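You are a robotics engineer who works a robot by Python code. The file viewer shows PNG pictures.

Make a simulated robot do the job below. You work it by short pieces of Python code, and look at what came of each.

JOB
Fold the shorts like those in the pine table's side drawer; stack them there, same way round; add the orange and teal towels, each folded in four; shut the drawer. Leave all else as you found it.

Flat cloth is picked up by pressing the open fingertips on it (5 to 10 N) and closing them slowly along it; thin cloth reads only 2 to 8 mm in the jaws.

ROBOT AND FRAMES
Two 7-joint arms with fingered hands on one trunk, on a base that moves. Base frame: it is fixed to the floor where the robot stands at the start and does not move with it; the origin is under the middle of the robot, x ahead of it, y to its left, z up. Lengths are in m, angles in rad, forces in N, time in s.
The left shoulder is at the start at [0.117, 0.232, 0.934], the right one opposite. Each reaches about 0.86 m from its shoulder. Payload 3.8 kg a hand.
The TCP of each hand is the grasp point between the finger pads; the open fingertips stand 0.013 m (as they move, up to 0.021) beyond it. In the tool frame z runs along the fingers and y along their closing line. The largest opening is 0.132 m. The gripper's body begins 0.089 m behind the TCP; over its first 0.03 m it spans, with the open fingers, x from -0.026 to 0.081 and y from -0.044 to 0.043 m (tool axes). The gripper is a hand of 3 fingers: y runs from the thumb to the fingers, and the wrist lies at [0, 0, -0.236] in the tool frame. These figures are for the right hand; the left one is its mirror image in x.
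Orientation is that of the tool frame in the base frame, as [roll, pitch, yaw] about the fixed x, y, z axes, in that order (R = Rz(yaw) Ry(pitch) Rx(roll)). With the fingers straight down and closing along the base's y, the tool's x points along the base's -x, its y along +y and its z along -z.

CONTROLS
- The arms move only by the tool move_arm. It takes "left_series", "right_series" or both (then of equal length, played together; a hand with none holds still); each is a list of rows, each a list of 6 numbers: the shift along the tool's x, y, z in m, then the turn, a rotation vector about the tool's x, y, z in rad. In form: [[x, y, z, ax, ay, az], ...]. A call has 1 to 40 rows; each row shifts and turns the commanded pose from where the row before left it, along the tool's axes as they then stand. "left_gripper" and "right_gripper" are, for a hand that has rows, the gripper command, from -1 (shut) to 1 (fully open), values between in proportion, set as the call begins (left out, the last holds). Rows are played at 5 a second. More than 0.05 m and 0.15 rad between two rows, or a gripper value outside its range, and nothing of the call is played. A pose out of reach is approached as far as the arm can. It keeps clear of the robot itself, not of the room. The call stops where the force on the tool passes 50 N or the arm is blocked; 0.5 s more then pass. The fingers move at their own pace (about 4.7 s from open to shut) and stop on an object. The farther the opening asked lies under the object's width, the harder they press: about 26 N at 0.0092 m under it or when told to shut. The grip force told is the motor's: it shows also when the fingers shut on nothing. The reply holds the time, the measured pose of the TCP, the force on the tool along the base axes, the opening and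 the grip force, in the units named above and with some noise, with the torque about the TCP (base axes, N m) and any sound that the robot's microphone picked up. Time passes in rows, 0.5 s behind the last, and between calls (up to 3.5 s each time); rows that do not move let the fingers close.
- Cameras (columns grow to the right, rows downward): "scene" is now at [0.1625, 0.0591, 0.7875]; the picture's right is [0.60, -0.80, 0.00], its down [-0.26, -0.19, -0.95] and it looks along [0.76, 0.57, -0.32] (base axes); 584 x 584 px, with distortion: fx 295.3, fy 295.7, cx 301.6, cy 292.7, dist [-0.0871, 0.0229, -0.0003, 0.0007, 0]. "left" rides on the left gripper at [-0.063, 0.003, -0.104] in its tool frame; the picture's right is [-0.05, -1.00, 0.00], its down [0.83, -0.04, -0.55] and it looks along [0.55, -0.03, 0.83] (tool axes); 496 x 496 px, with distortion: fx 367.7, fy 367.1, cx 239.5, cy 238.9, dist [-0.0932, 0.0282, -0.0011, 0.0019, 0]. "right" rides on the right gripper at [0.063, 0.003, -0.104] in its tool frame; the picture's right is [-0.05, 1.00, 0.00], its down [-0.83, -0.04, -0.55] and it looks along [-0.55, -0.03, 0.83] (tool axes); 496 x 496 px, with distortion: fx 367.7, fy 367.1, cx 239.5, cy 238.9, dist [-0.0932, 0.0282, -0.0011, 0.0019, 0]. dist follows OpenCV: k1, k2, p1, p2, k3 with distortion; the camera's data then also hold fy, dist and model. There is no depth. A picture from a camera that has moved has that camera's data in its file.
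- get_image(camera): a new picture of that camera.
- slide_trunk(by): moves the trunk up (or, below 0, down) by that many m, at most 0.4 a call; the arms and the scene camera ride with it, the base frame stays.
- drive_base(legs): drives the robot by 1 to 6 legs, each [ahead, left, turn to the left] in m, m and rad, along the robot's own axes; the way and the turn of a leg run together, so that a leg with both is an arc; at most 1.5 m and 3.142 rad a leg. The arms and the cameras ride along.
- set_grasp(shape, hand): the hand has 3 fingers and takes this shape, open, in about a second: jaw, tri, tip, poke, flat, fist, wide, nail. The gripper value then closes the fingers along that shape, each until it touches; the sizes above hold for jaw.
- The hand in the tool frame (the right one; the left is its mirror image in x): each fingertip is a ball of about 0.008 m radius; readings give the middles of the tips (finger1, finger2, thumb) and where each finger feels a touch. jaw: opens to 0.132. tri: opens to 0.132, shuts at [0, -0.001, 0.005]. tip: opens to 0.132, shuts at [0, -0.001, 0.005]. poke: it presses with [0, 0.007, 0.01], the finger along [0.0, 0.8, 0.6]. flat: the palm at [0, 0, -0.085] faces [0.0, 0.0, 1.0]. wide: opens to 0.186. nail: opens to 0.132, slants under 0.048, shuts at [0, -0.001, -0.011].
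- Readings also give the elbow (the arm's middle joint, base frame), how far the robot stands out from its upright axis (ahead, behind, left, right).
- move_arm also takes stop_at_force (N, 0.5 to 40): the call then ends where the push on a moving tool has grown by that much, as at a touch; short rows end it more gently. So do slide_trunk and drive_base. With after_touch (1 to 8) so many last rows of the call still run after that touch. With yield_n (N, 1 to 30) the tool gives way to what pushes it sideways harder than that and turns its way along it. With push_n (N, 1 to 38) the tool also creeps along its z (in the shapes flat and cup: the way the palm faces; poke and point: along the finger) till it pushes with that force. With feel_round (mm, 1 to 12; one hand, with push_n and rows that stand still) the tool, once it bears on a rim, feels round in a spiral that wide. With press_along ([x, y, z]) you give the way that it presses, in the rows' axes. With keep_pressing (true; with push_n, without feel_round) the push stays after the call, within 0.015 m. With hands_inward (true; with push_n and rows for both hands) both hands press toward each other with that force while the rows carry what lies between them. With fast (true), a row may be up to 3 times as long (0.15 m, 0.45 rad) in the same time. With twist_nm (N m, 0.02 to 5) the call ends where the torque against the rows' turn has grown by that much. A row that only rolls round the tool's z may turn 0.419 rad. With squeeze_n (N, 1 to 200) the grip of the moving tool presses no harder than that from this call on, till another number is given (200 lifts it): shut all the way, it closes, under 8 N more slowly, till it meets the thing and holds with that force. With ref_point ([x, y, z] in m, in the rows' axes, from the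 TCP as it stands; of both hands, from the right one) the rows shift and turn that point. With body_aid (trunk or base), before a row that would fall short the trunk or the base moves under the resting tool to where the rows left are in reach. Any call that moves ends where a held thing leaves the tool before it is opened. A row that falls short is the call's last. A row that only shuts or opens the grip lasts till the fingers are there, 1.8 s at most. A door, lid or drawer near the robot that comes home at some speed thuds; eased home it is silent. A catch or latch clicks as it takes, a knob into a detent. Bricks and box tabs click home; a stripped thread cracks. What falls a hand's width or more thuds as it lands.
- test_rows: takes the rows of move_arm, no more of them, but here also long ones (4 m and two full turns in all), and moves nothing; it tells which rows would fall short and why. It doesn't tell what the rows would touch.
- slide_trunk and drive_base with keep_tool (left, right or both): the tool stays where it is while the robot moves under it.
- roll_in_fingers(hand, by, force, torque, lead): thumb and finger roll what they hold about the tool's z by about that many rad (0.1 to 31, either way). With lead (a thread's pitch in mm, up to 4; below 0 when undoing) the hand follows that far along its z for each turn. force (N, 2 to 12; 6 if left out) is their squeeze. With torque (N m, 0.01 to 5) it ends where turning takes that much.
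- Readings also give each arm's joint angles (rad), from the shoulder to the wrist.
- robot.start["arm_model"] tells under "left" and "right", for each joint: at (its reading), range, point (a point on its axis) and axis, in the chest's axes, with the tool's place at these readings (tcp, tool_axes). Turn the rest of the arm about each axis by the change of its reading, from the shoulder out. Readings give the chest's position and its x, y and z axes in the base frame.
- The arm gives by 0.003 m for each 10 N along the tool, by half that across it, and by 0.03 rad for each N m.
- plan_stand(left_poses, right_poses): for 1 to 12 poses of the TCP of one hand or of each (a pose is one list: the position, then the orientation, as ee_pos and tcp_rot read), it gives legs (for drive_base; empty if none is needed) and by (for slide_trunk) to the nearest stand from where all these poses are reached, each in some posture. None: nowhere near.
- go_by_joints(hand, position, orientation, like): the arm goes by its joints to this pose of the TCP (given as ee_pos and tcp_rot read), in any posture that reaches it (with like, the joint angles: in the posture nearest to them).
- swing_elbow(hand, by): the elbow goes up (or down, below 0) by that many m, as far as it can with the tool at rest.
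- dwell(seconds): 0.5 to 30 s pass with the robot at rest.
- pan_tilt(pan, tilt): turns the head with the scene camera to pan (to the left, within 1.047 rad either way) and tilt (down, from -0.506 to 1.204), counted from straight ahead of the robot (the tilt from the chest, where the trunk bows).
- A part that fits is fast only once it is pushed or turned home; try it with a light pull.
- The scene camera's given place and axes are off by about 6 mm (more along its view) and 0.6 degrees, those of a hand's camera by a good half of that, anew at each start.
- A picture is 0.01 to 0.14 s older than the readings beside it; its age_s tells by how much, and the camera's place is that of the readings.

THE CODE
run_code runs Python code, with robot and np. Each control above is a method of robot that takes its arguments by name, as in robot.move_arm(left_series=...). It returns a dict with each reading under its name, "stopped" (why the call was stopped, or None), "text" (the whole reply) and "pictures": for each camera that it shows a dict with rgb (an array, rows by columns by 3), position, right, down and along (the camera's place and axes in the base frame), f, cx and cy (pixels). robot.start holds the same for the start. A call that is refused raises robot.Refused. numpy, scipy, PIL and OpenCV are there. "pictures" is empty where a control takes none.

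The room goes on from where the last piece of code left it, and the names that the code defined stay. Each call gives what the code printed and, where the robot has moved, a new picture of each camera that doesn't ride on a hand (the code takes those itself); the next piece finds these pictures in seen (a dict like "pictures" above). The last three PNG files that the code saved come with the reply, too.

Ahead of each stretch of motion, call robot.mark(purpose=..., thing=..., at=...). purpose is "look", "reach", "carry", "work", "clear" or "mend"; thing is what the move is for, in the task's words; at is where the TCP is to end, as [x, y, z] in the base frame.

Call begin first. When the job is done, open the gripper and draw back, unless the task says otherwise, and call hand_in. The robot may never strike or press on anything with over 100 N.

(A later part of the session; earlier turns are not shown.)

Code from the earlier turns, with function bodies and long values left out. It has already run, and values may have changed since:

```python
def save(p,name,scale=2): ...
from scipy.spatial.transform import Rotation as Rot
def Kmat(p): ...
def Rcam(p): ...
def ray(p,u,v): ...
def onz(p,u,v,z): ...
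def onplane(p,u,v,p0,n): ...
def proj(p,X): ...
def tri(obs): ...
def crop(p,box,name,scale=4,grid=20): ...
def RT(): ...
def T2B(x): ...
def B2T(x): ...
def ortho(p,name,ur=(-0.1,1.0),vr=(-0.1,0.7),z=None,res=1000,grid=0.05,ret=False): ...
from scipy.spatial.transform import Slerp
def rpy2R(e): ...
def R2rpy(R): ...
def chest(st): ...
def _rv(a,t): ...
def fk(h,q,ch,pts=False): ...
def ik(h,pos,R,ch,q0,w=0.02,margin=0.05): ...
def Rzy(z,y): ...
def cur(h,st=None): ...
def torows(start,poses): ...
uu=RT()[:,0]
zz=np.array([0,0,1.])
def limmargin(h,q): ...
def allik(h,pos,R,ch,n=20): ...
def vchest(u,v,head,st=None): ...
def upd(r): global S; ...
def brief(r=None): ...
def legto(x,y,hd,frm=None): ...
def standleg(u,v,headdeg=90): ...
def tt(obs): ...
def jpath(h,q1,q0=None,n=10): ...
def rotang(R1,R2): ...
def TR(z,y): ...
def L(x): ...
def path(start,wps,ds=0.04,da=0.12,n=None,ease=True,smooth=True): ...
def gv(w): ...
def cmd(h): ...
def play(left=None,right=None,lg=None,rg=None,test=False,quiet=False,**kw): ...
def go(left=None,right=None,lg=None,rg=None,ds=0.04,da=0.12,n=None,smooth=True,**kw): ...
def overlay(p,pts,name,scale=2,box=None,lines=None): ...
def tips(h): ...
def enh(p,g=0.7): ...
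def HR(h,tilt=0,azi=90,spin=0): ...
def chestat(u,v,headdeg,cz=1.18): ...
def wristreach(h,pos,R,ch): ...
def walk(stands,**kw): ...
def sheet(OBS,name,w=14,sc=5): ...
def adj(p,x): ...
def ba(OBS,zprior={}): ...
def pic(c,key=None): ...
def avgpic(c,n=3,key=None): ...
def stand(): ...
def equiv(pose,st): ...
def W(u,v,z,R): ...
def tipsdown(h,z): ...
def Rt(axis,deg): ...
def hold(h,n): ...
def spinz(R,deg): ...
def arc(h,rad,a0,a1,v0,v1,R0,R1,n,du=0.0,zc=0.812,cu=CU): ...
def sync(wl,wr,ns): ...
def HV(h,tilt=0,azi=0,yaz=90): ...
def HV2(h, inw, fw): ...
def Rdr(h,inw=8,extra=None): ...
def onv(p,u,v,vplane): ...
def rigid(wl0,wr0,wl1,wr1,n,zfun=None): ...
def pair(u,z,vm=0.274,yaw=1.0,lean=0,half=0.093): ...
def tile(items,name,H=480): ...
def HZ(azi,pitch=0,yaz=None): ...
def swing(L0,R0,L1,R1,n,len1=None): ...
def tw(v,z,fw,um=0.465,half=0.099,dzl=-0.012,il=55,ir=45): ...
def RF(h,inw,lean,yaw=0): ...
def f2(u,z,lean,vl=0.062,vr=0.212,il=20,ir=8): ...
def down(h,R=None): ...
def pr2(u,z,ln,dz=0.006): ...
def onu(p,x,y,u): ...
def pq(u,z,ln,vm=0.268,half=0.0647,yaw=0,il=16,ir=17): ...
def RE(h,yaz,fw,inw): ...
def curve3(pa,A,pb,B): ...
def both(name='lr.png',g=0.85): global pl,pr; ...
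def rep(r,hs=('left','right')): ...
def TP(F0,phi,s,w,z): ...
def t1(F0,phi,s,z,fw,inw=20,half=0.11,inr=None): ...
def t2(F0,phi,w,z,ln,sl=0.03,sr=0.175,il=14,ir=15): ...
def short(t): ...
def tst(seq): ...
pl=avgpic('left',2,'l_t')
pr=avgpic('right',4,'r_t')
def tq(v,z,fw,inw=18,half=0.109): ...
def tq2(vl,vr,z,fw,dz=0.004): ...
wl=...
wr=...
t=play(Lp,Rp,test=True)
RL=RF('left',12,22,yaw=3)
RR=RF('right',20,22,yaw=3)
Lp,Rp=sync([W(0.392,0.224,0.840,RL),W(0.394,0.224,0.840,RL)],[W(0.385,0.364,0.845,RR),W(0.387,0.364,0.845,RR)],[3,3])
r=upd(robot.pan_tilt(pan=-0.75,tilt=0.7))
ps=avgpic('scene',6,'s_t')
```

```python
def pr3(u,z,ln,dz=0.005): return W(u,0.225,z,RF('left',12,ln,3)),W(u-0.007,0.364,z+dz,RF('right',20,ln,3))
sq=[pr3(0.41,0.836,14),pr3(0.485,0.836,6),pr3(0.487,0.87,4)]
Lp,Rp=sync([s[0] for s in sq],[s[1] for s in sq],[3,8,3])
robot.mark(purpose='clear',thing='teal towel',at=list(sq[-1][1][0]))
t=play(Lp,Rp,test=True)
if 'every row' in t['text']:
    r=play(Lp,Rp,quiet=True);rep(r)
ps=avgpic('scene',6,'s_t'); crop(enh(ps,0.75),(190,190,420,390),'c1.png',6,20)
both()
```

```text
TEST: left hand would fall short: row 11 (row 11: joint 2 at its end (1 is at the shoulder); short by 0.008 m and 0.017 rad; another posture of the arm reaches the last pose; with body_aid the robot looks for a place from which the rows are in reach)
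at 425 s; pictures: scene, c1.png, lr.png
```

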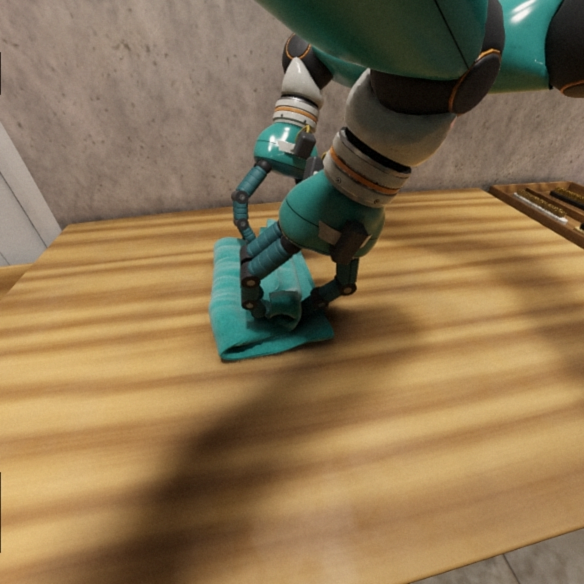

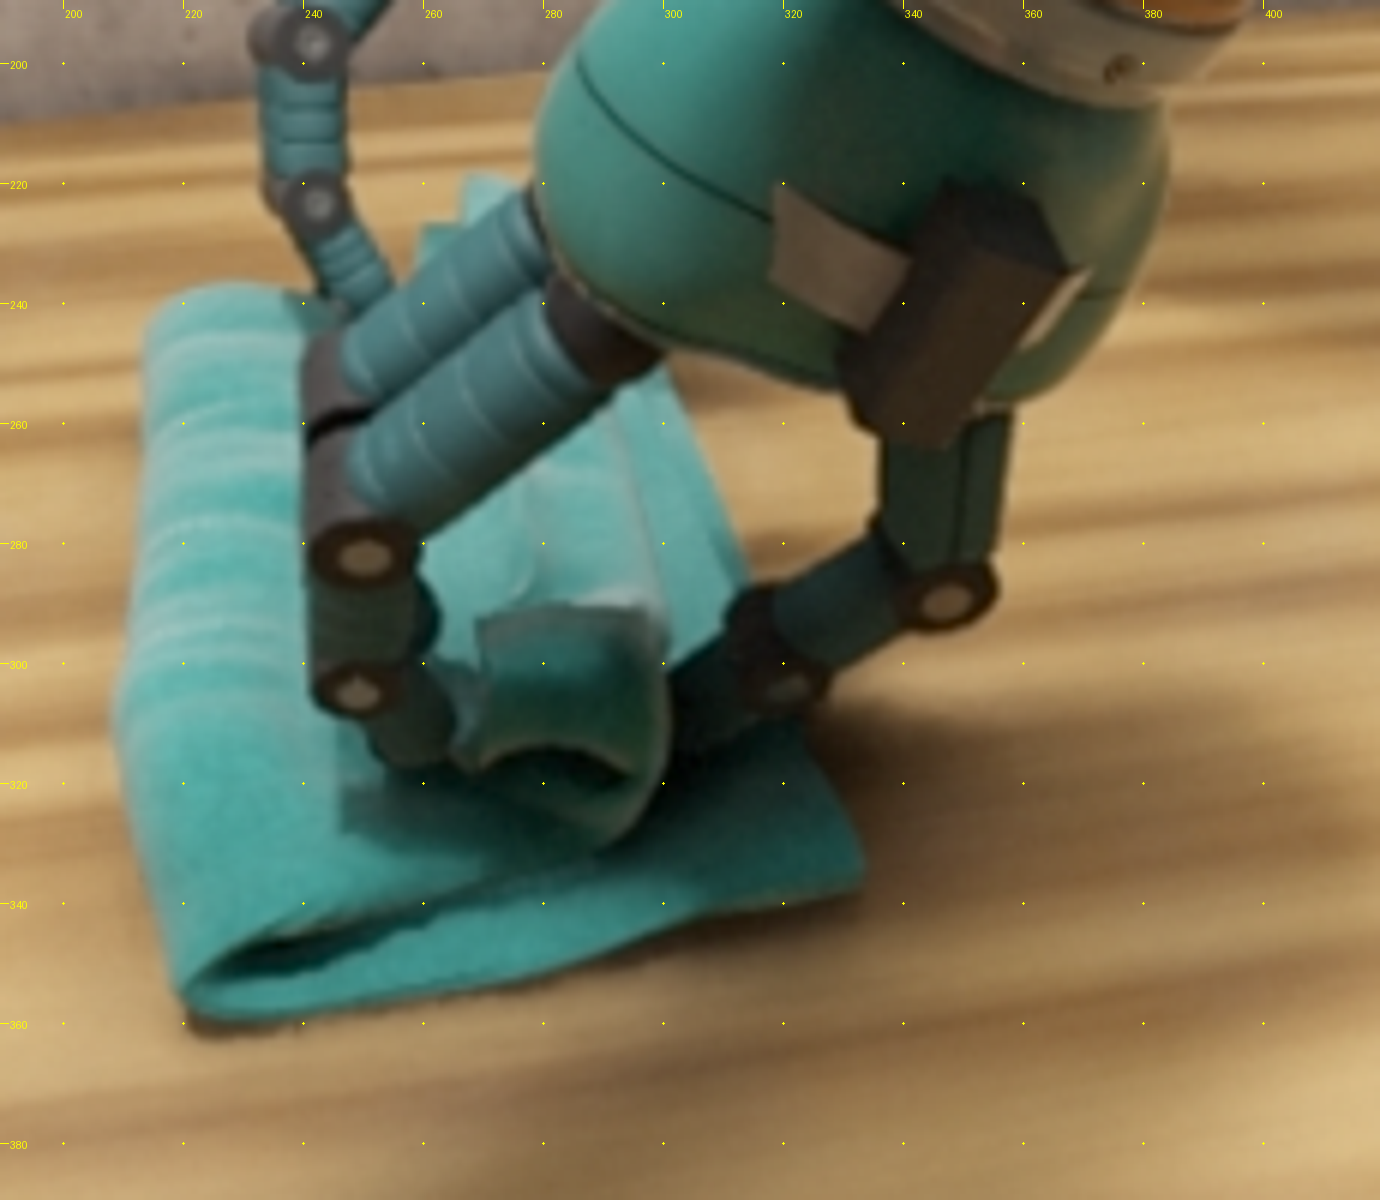

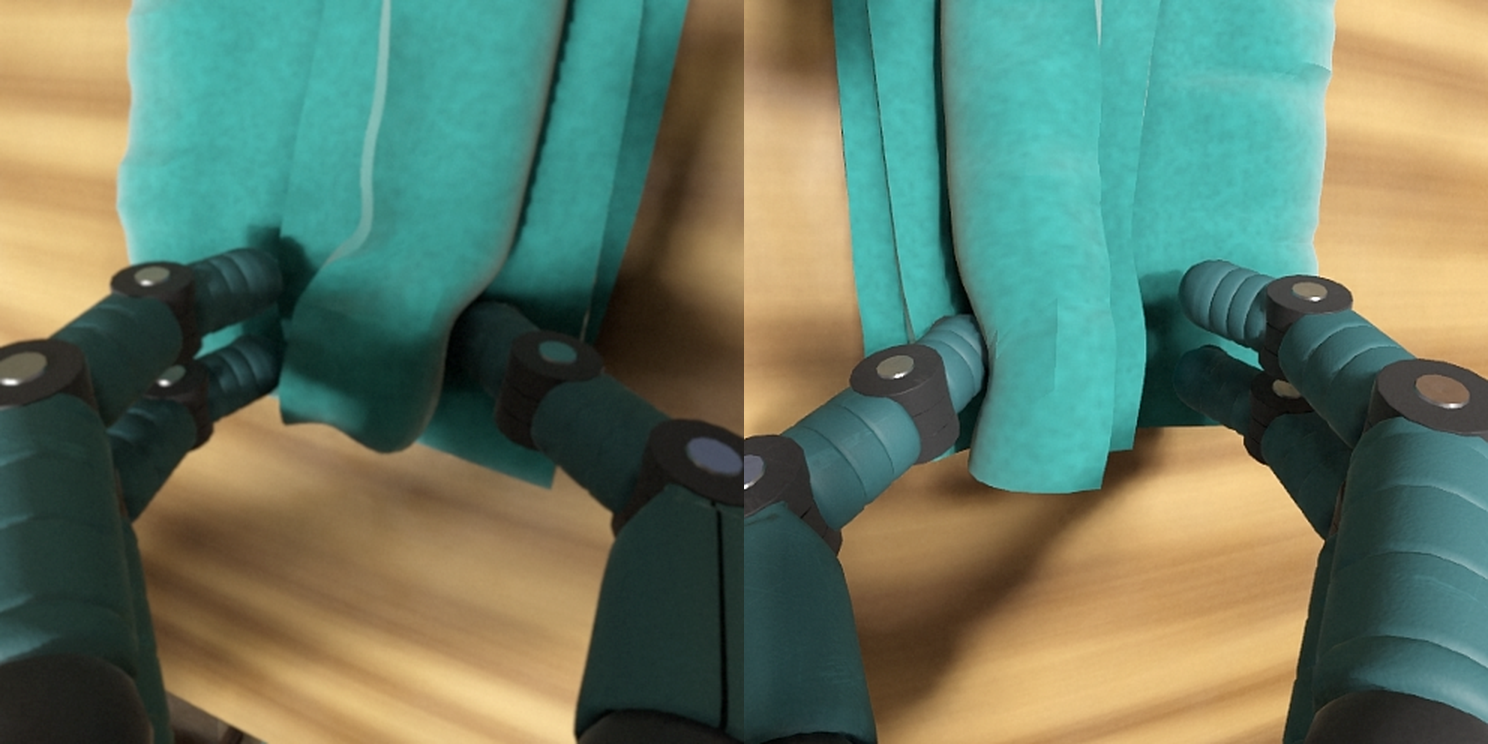

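```python
sq=[pr3(0.41,0.836,14),pr3(0.478,0.839,0),pr3(0.48,0.872,-2)]
Lp,Rp=sync([s[0] for s in sq],[s[1] for s in sq],[3,8,3])
t=play(Lp,Rp,test=True)
if 'every row' in t['text']:
    r=play(Lp,Rp,quiet=True);rep(r)
ps=avgpic('scene',6,'s_t'); crop(enh(ps,0.75),(190,190,420,390),'c1.png',6,20)
both()
```

```text
TEST: every row is in reach
left None [0.4792 0.2247 0.8688] F [ 0.   0.  -0.1] w 0.04 touch None tips [[-0.0126, 0.0284, 0.0046], [0.0117, 0.0279, 0.0056], [-0.0005, -0.0289, 0.0038]]
right None [0.4733 0.3645 0.8733] F [-0.5  0.2  0.6] w 0.0419 touch None tips [[0.0117, 0.0292, 0.0048], [-0.0122, 0.0279, 0.005], [0.0007, -0.0289, 0.004]]
at 428 s; pictures: scene, c1.png, lr.png
```

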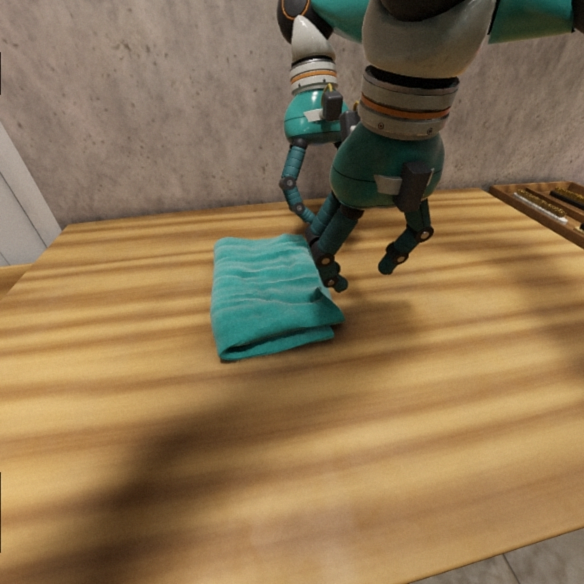

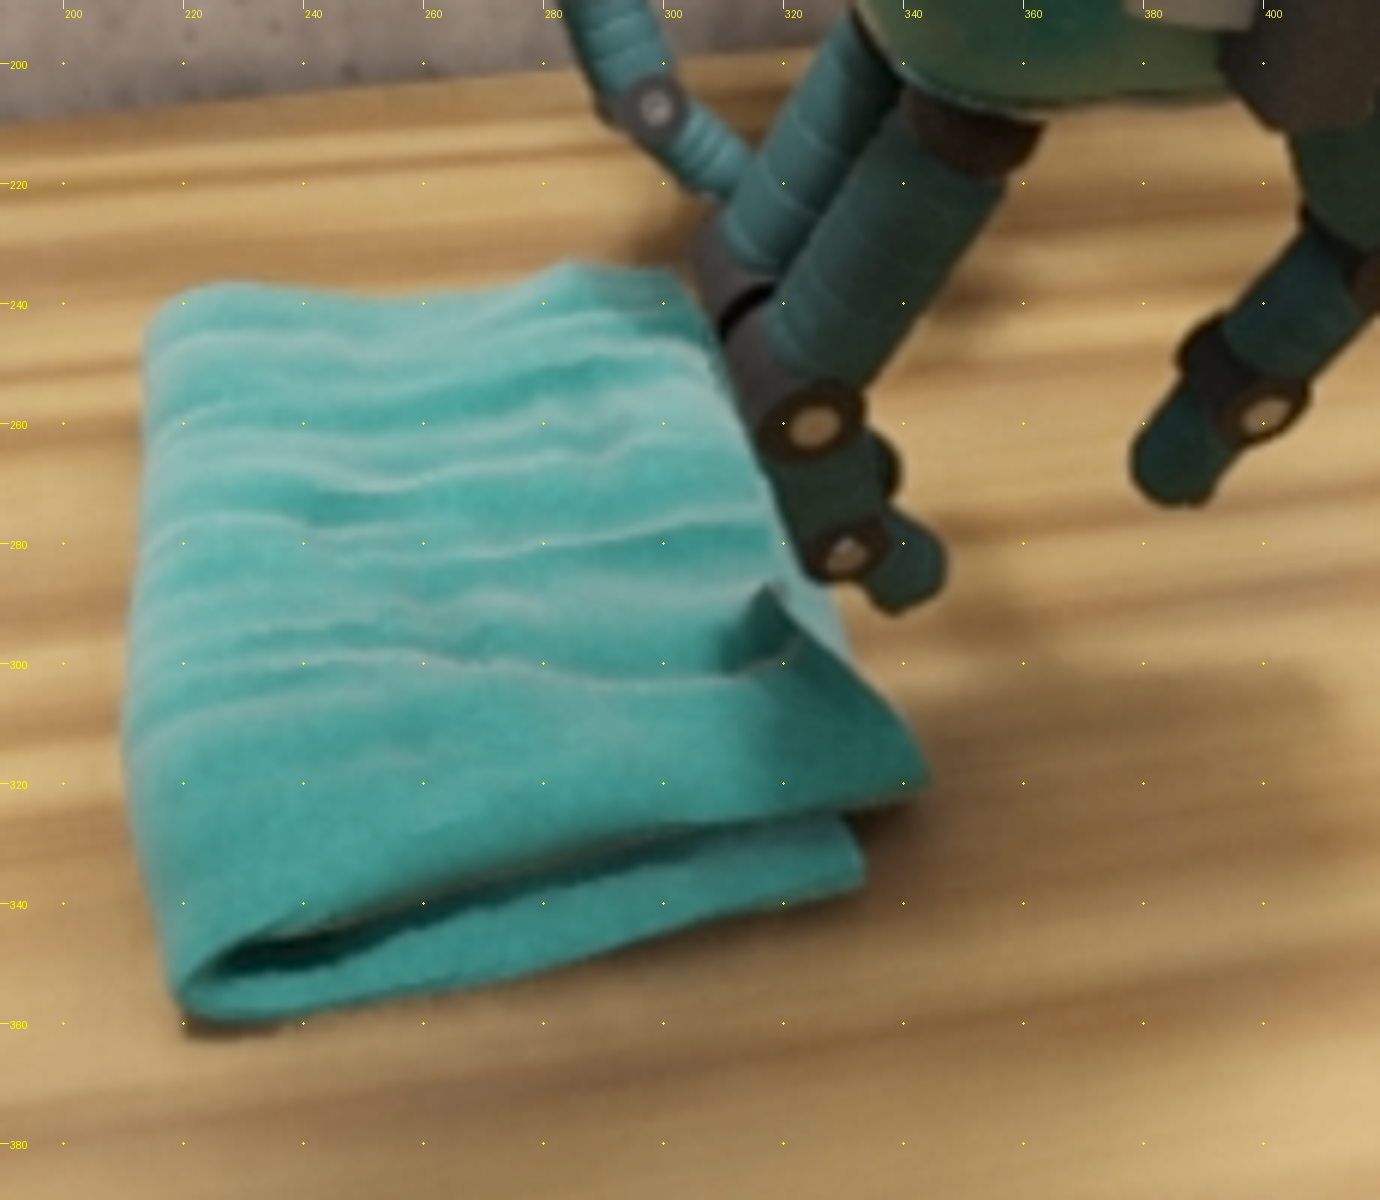

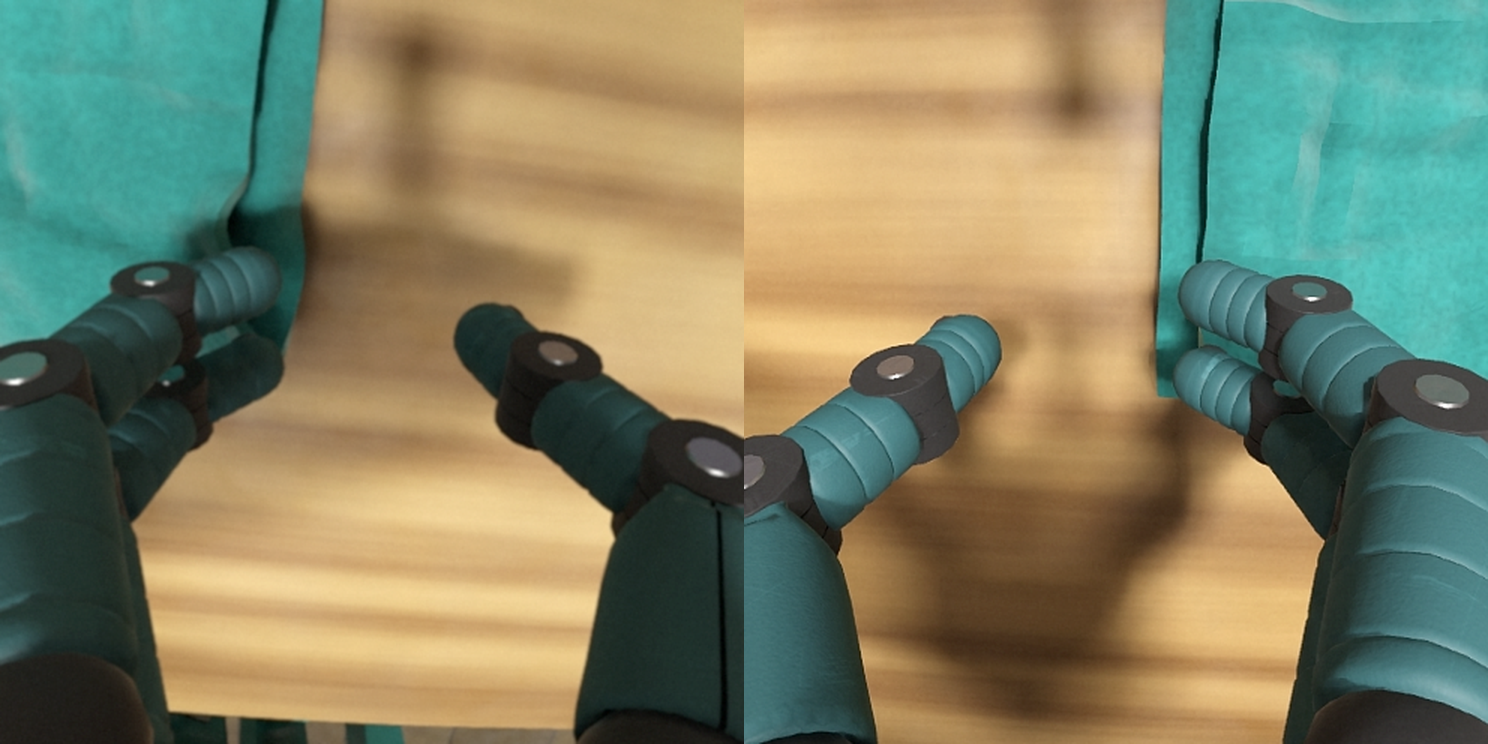

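```python
print('peak',tt([(ps,317,287),(pl,232/1.5,222/1.5)]),'corner',tt([(ps,344,320),(pl,283/1.5,365/1.5)]),'far',tt([(ps,302,234.5),(pr,(1158-744)/1.5,395/1.5)]))
print('fold',[np.round(B2T(onz(ps,x,y,0.815)),3) for x,y in[(213,345),(209.5,312),(212,280),(213.5,245)]],np.round(B2T(onz(ps,221,357,0.803)),3))
RL=RF('left',15,-9,yaw=2);RR=RF('right',15,-9,yaw=2)
robot.mark(purpose='reach',thing='teal towel: its fold',at=list(T2B([0.325,0.358,0.82])))
Lp=path(cmd('left'),[W(0.40,0.224,0.885,RF('left',13,-4,2)),W(0.333,0.222,0.862,RL)],n=7);Rp=path(cmd('right'),[W(0.395,0.362,0.889,RF('right',18,-4,2)),W(0.326,0.359,0.866,RR)],n=7)
t=play(Lp,Rp,test=True)
if 'every row' in t['text']:
    r=play(Lp,Rp,lg=gv(0.05),rg=gv(0.05),quiet=True)
pl=avgpic('left',3,'l_t');pr=avgpic('right',3,'r_t')
ortho(pl,'o3.png',(0.26,0.48),(0.15,0.42),z=0.814,res=3000,grid=0.025)
ortho(pr,'o2.png',(0.26,0.48),(0.15,0.42),z=0.814,res=3000,grid=0.025)
```

```text
peak (array([0.4379, 0.245 , 0.8331]), [0.0049, 0.0049]) corner (array([0.4551, 0.1992, 0.8215]), [0.0028, 0.0028]) far (array([0.4501, 0.3923, 0.8206]), [0.0048, 0.0048])
fold [array([0.312, 0.199, 0.815]), array([0.306, 0.25 , 0.815]), array([0.308, 0.312, 0.815]), array([0.307, 0.403, 0.815])] [0.318 0.191 0.803]
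TEST: every row is in reach
at 430 s; pictures: scene, o3.png, o2.png
```

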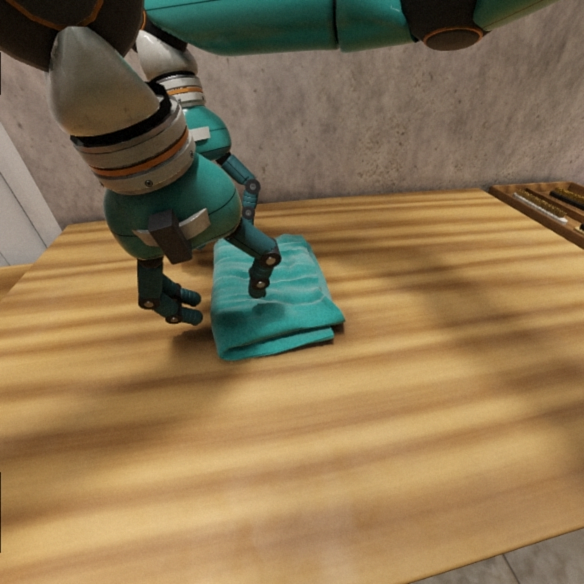

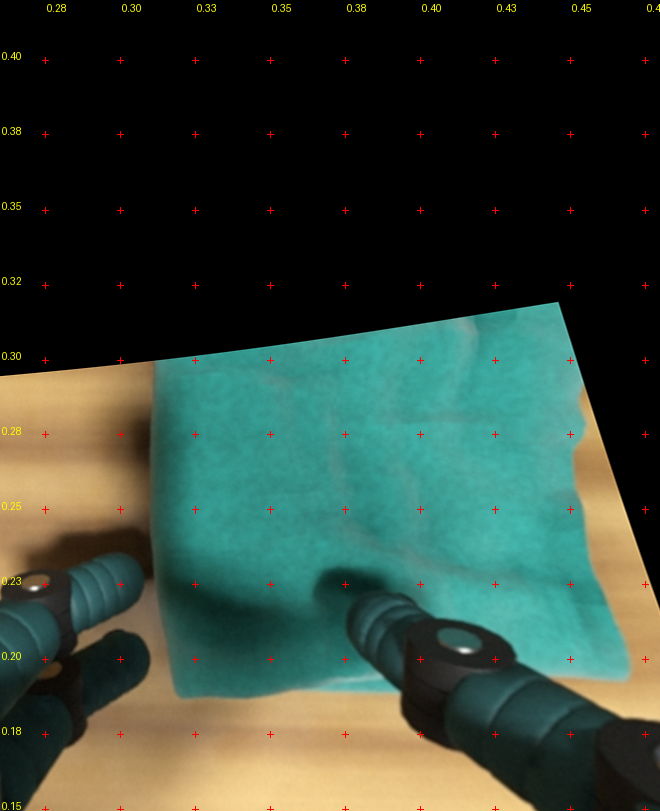

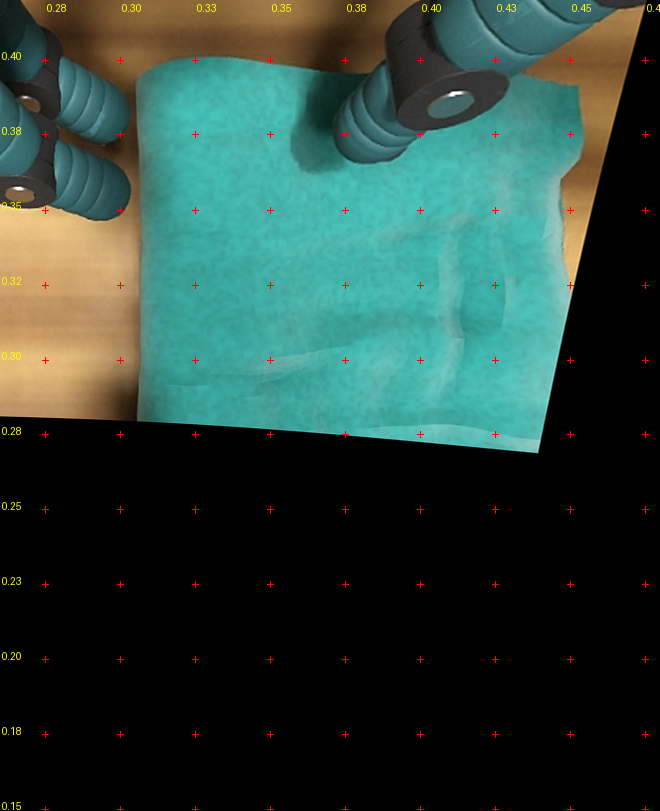

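```python
Lp,Rp=sync([W(0.331,0.221,0.830,RL)],[W(0.325,0.362,0.834,RR)],[4])
t=play(Lp,Rp,test=True)
if 'every row' in t['text']:
    r=play(Lp,Rp,quiet=True)
    r=play(hold('left',7),hold('right',7),push_n=7,quiet=True);rep(r);print(B2T(tips('left')),B2T(tips('right')))
    both('lr0.png')
    okl=r.get('left_touch') and r['left_touch'][1] is not None; okr=r.get('right_touch') and r['right_touch'][1] is not None
    if okl and okr:
        robot.mark(purpose='work',thing='teal towel: pinch its fold',at=list(cur('right')[0]))
        r=play(hold('left',11),hold('right',11),lg=-1,rg=-1,push_n=6,quiet=True);rep(r)
        both()
        ps=avgpic('scene',4,'s_t'); crop(enh(ps,0.75),(160,190,400,390),'c1.png',5,0)
```

```text
TEST: every row is in reach
left None [0.3308 0.2227 0.8209] F [-1.4 -2.6  9.3] w 0.0496 touch [None, [0.0164, 0.032, 0.0136], None] tips [[-0.0124, 0.0331, 0.0056], [0.0112, 0.0319, 0.0056], [0.0001, -0.0337, 0.0036]]
right None [0.3254 0.3602 0.8231] F [-1.3  1.6  8.1] w 0.0493 touch [None, [-0.0157, 0.0316, 0.0136], None] tips [[0.0123, 0.0314, 0.0046], [-0.0123, 0.0319, 0.0051], [0.0001, -0.0344, 0.0047]]
[[0.2979 0.2349 0.8136]
 [0.3009 0.2122 0.8078]
 [0.3645 0.2247 0.8226]] [[0.2949 0.3461 0.8172]
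 [0.2947 0.3697 0.8103]
 [0.3601 0.36   0.8238]]
left None [0.3334 0.2248 0.8181] F [1.4 0.6 6.8] w 0.0093 touch None tips [[-0.0126, 0.0014, 0.0041], [0.0122, 0.0013, 0.004], [0.0004, -0.0216, 0.0041]]
right None [0.3274 0.3589 0.8207] F [ 0.4 -0.3  6.3] w 0.0118 touch None tips [[0.0121, 0.0009, 0.004], [-0.0127, 0.0024, 0.0038], [0.0003, -0.0234, 0.0028]]
at 438 s; pictures: scene, lr0.png, lr.png, c1.png
```

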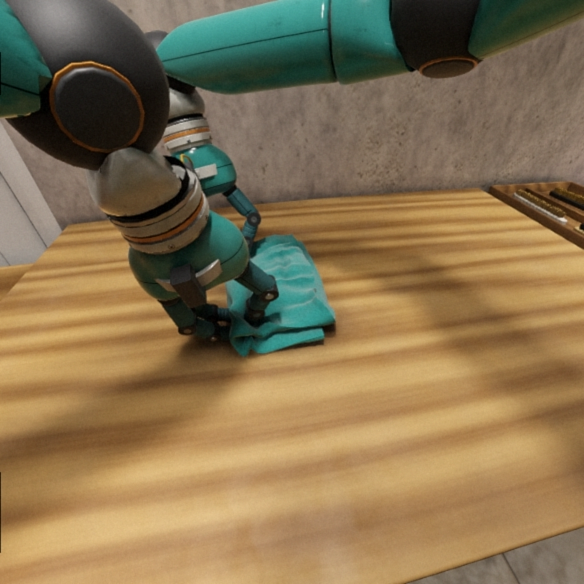

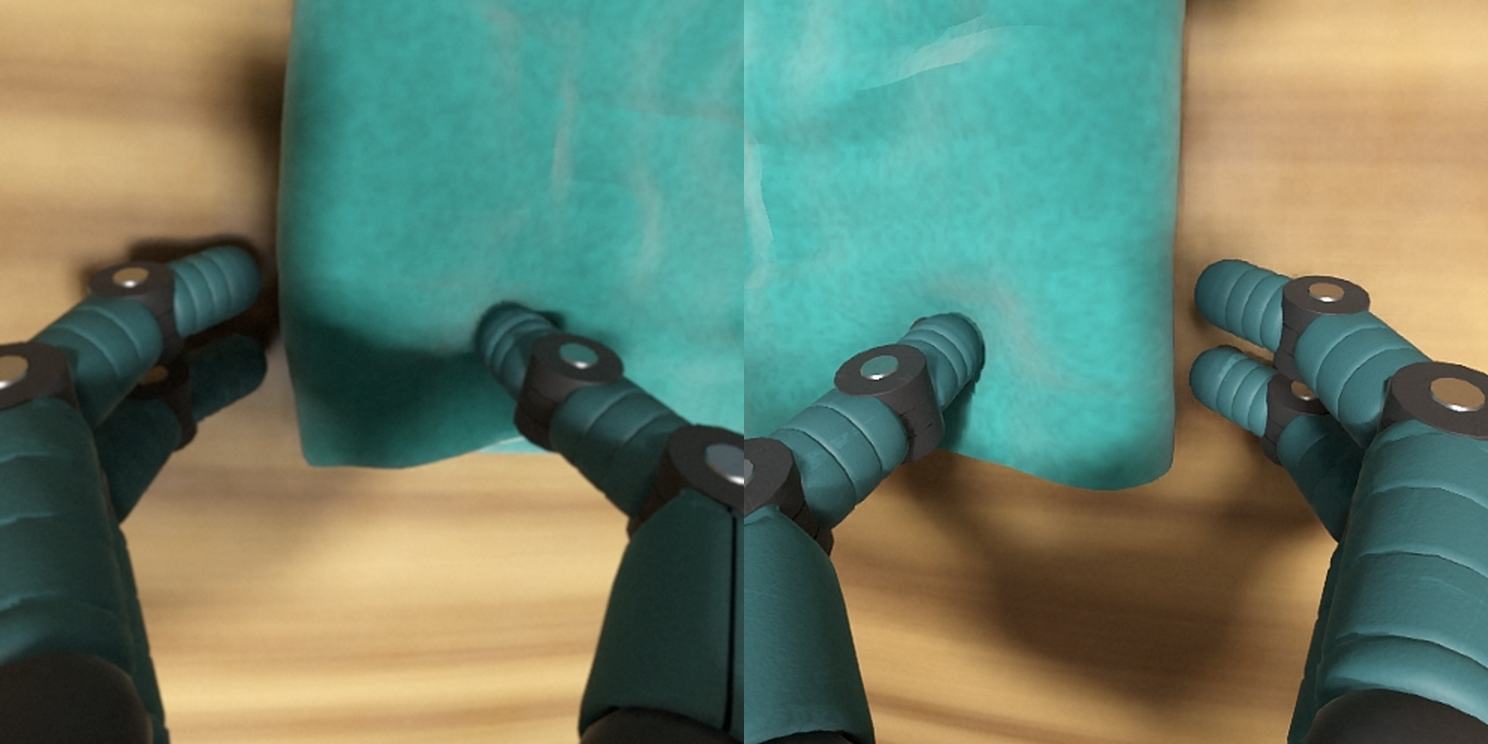

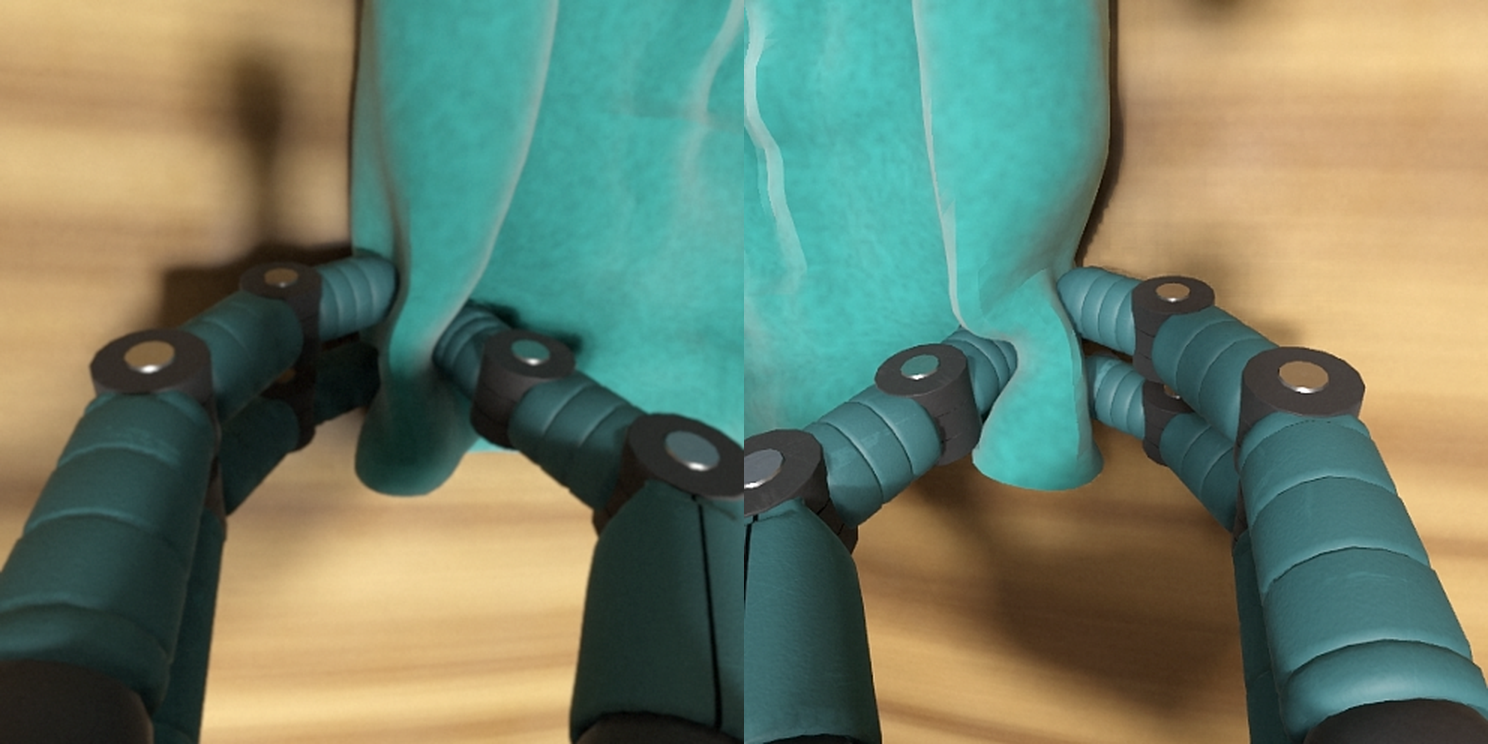

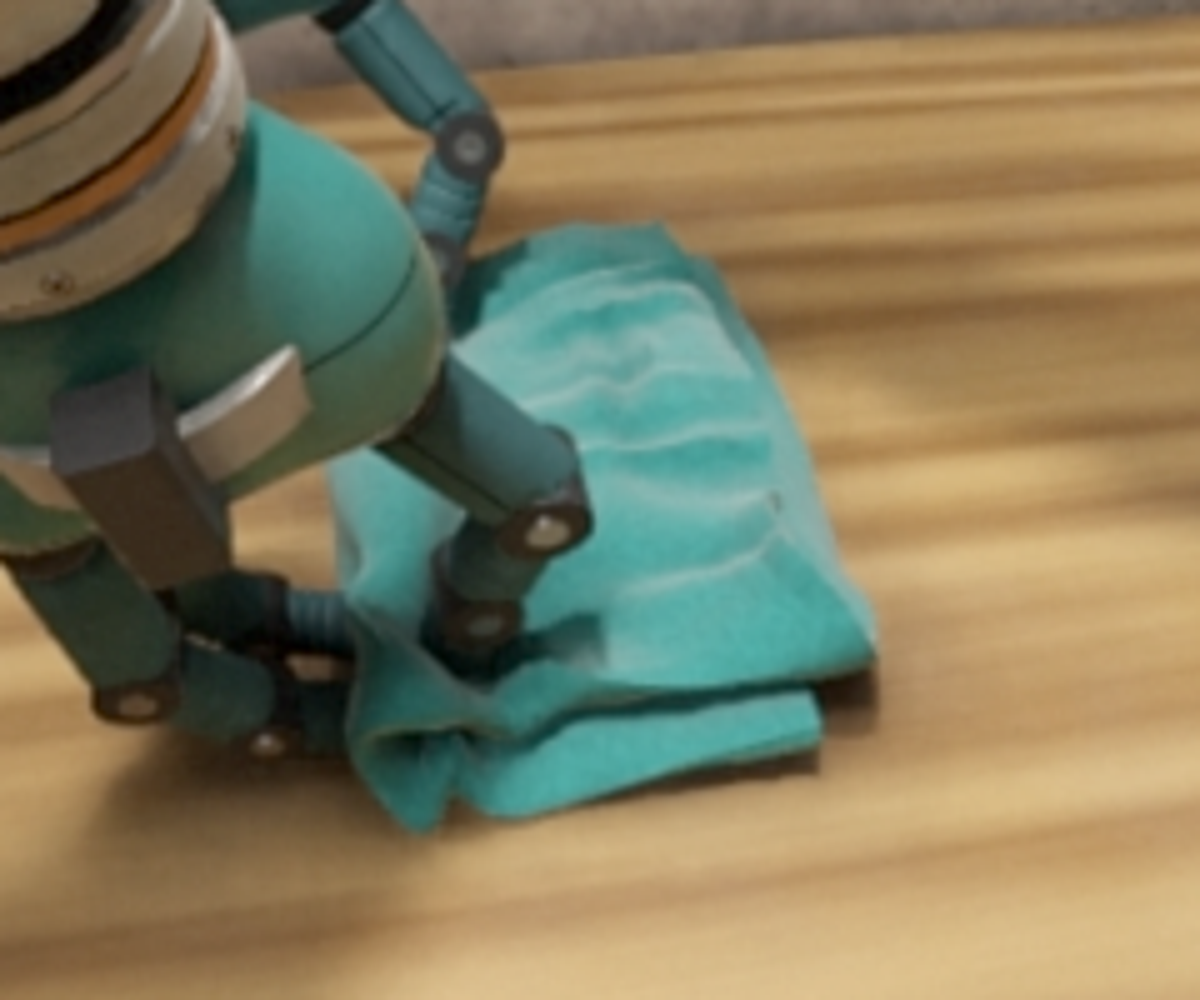

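```python
print(stand())
print(B2T(cur('left')[0]),B2T(cur('right')[0]))
both('h.png')
```

```text
(np.float64(0.39756807653476034), np.float64(-0.19383826897816356), np.float64(121.98001209000957))
[0.3334 0.2248 0.8181] [0.3274 0.3589 0.8207]
at 438 s; pictures: h.png
```

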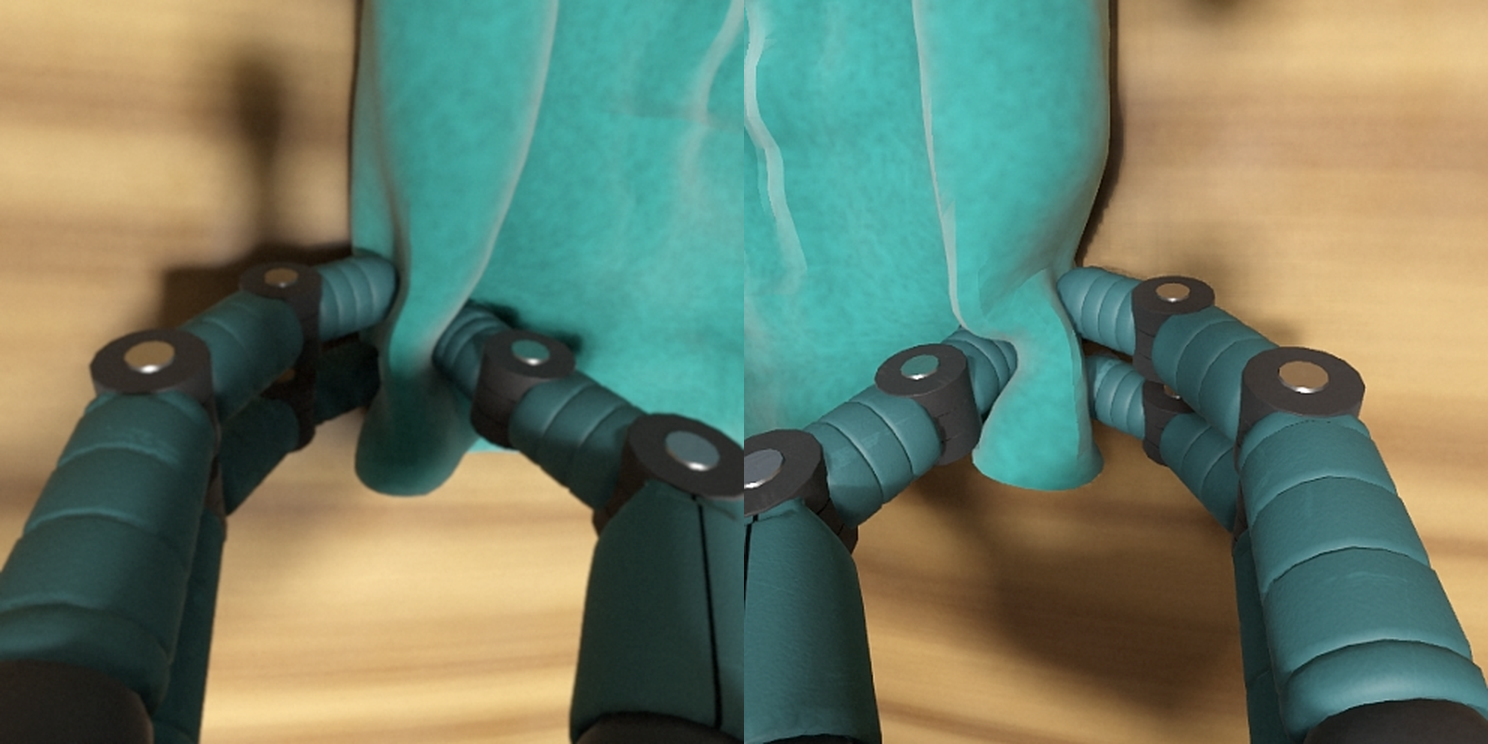

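```python
ST3=(-0.205,-0.218,126)
c=pq(-0.16,0.99,0,vm=0.25,half=0.067,il=15,ir=15)
cl,cr=equiv(c[0],ST3),equiv(c[1],ST3)
print(B2T(cl[0]),B2T(cr[0]))
def pairpose(a,b,t,dz=None):
    sl=Slerp([0,1],Rot.from_matrix([a[1],b[1]]))
    return (a[0]+(b[0]-a[0])*t,sl(t).as_matrix())
L0,R0=cmd('left'),cmd('right')
w1l=(L0[0]+uu*0.012+zz*0.045,L0[1]);w1r=(R0[0]+uu*0.012+zz*0.045,R0[1])
w2l=(pairpose(L0,cl,0.55)[0]*[1,1,0]+zz*0.935,pairpose(L0,cl,0.55)[1]);w2r=(pairpose(R0,cr,0.55)[0]*[1,1,0]+zz*0.938,pairpose(R0,cr,0.55)[1])
Lp=path(L0,[w1l,w2l,cl],n=13);Rp=path(R0,[w1r,w2r,cr],n=13)
for a,b in zip(Lp,Rp): print(B2T(a[0]),B2T(b[0]),round(np.linalg.norm(a[0]-b[0]),4))
t=play(Lp,Rp,test=True)
save(pic('scene'),'s.png',2)
```

```text
[0.4706 0.203  0.99  ] [0.48   0.3367 0.993 ]
[0.3358 0.2248 0.8272] [0.33   0.3589 0.8303] 0.1342
[0.3416 0.2245 0.8449] [0.3363 0.3585 0.8487] 0.1342
[0.3485 0.2239 0.862 ] [0.3443 0.3578 0.8661] 0.134
[0.359  0.2221 0.8771] [0.356  0.356  0.8814] 0.134
[0.3706 0.22   0.8916] [0.3693 0.3538 0.8957] 0.1338
[0.3829 0.2177 0.9057] [0.3831 0.3515 0.9096] 0.1338
[0.3955 0.2154 0.9196] [0.3971 0.3491 0.9234] 0.1338
[0.4083 0.2131 0.9332] [0.4114 0.3468 0.937 ] 0.1338
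[0.4218 0.2108 0.9461] [0.4264 0.3445 0.9497] 0.1338
[0.4356 0.2086 0.9588] [0.4416 0.3423 0.9622] 0.1339
[0.4496 0.2064 0.9713] [0.4569 0.34   0.9745] 0.1339
[0.4636 0.2041 0.9838] [0.4723 0.3378 0.9868] 0.134
[0.4706 0.203  0.99  ] [0.48   0.3367 0.993 ] 0.134
TEST: every row is in reach
at 438 s; pictures: scene, s.png
```

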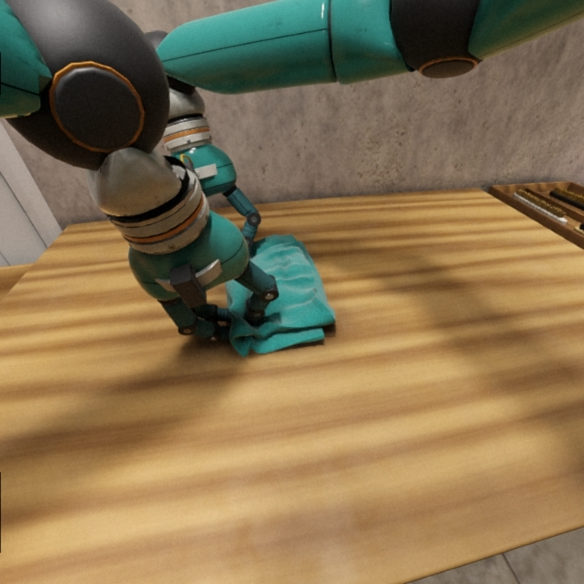

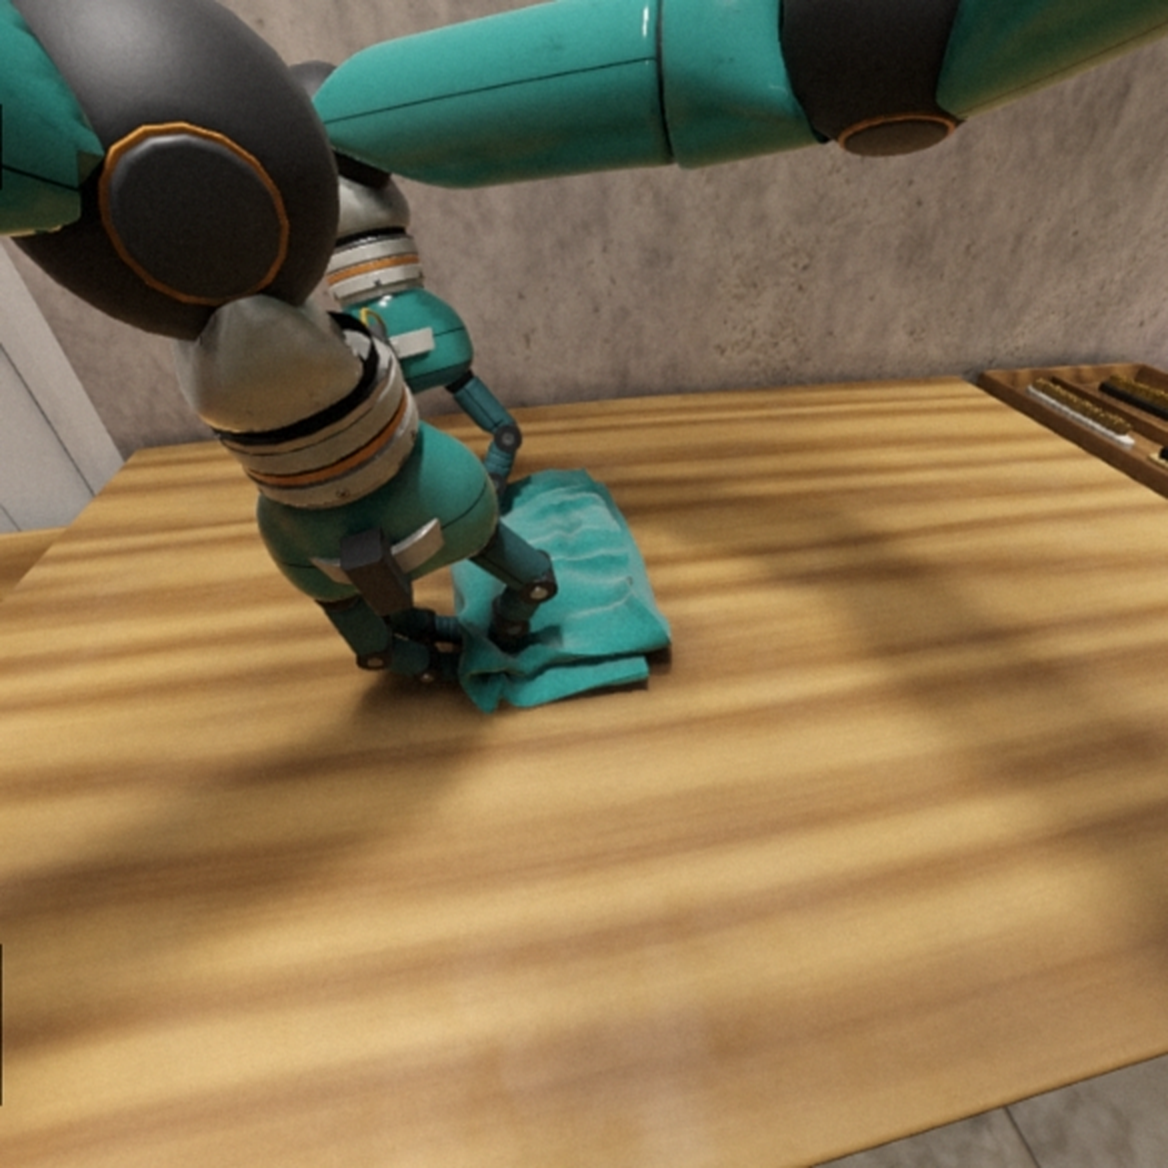

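```python
robot.mark(purpose='carry',thing='teal towel',at=[float(x) for x in cl[0]])
r=play(Lp,Rp);rep(r)
save(pic('scene'),'s.png',2);both('h.png')
```

```text
t 441.6 stopped: None
  left T [0.4713 0.2035 0.9852] F [ 0.1046  0.2812 -0.2   ] w 0.0093 gf 25.9 q [2.082, -0.07, -1.429, 1.344, 1.609, -1.265, 2.805]
  right T [0.4803 0.3366 0.9894] F [-0.4098  0.0457  0.    ] w 0.0115 gf 26.0 q [1.066, 1.356, -0.757, 1.682, 1.81, -1.784, -0.351]
  base T [ 0.3976 -0.1938] head 122.0 chest z 1.1822
   left joints allow a turn about the tool's z of [5.76, -0.175]
   right joints allow a turn about the tool's z of [3.316, -2.618]
   stops so far 1
left None [0.4713 0.2035 0.9852] F [ 0.1  0.3 -0.2] w 0.0093 touch None tips [[-0.0122, 0.0008, 0.0047], [0.0121, 0.0019, 0.0043], [0.0002, -0.0212, 0.0033]]
right None [0.4803 0.3366 0.9894] F [-0.4  0.   0. ] w 0.0115 touch None tips [[0.0121, 0.0009, 0.004], [-0.0127, 0.0024, 0.0038], [-0.0004, -0.022, 0.0029]]
at 442 s; pictures: scene, s.png, h.png
```

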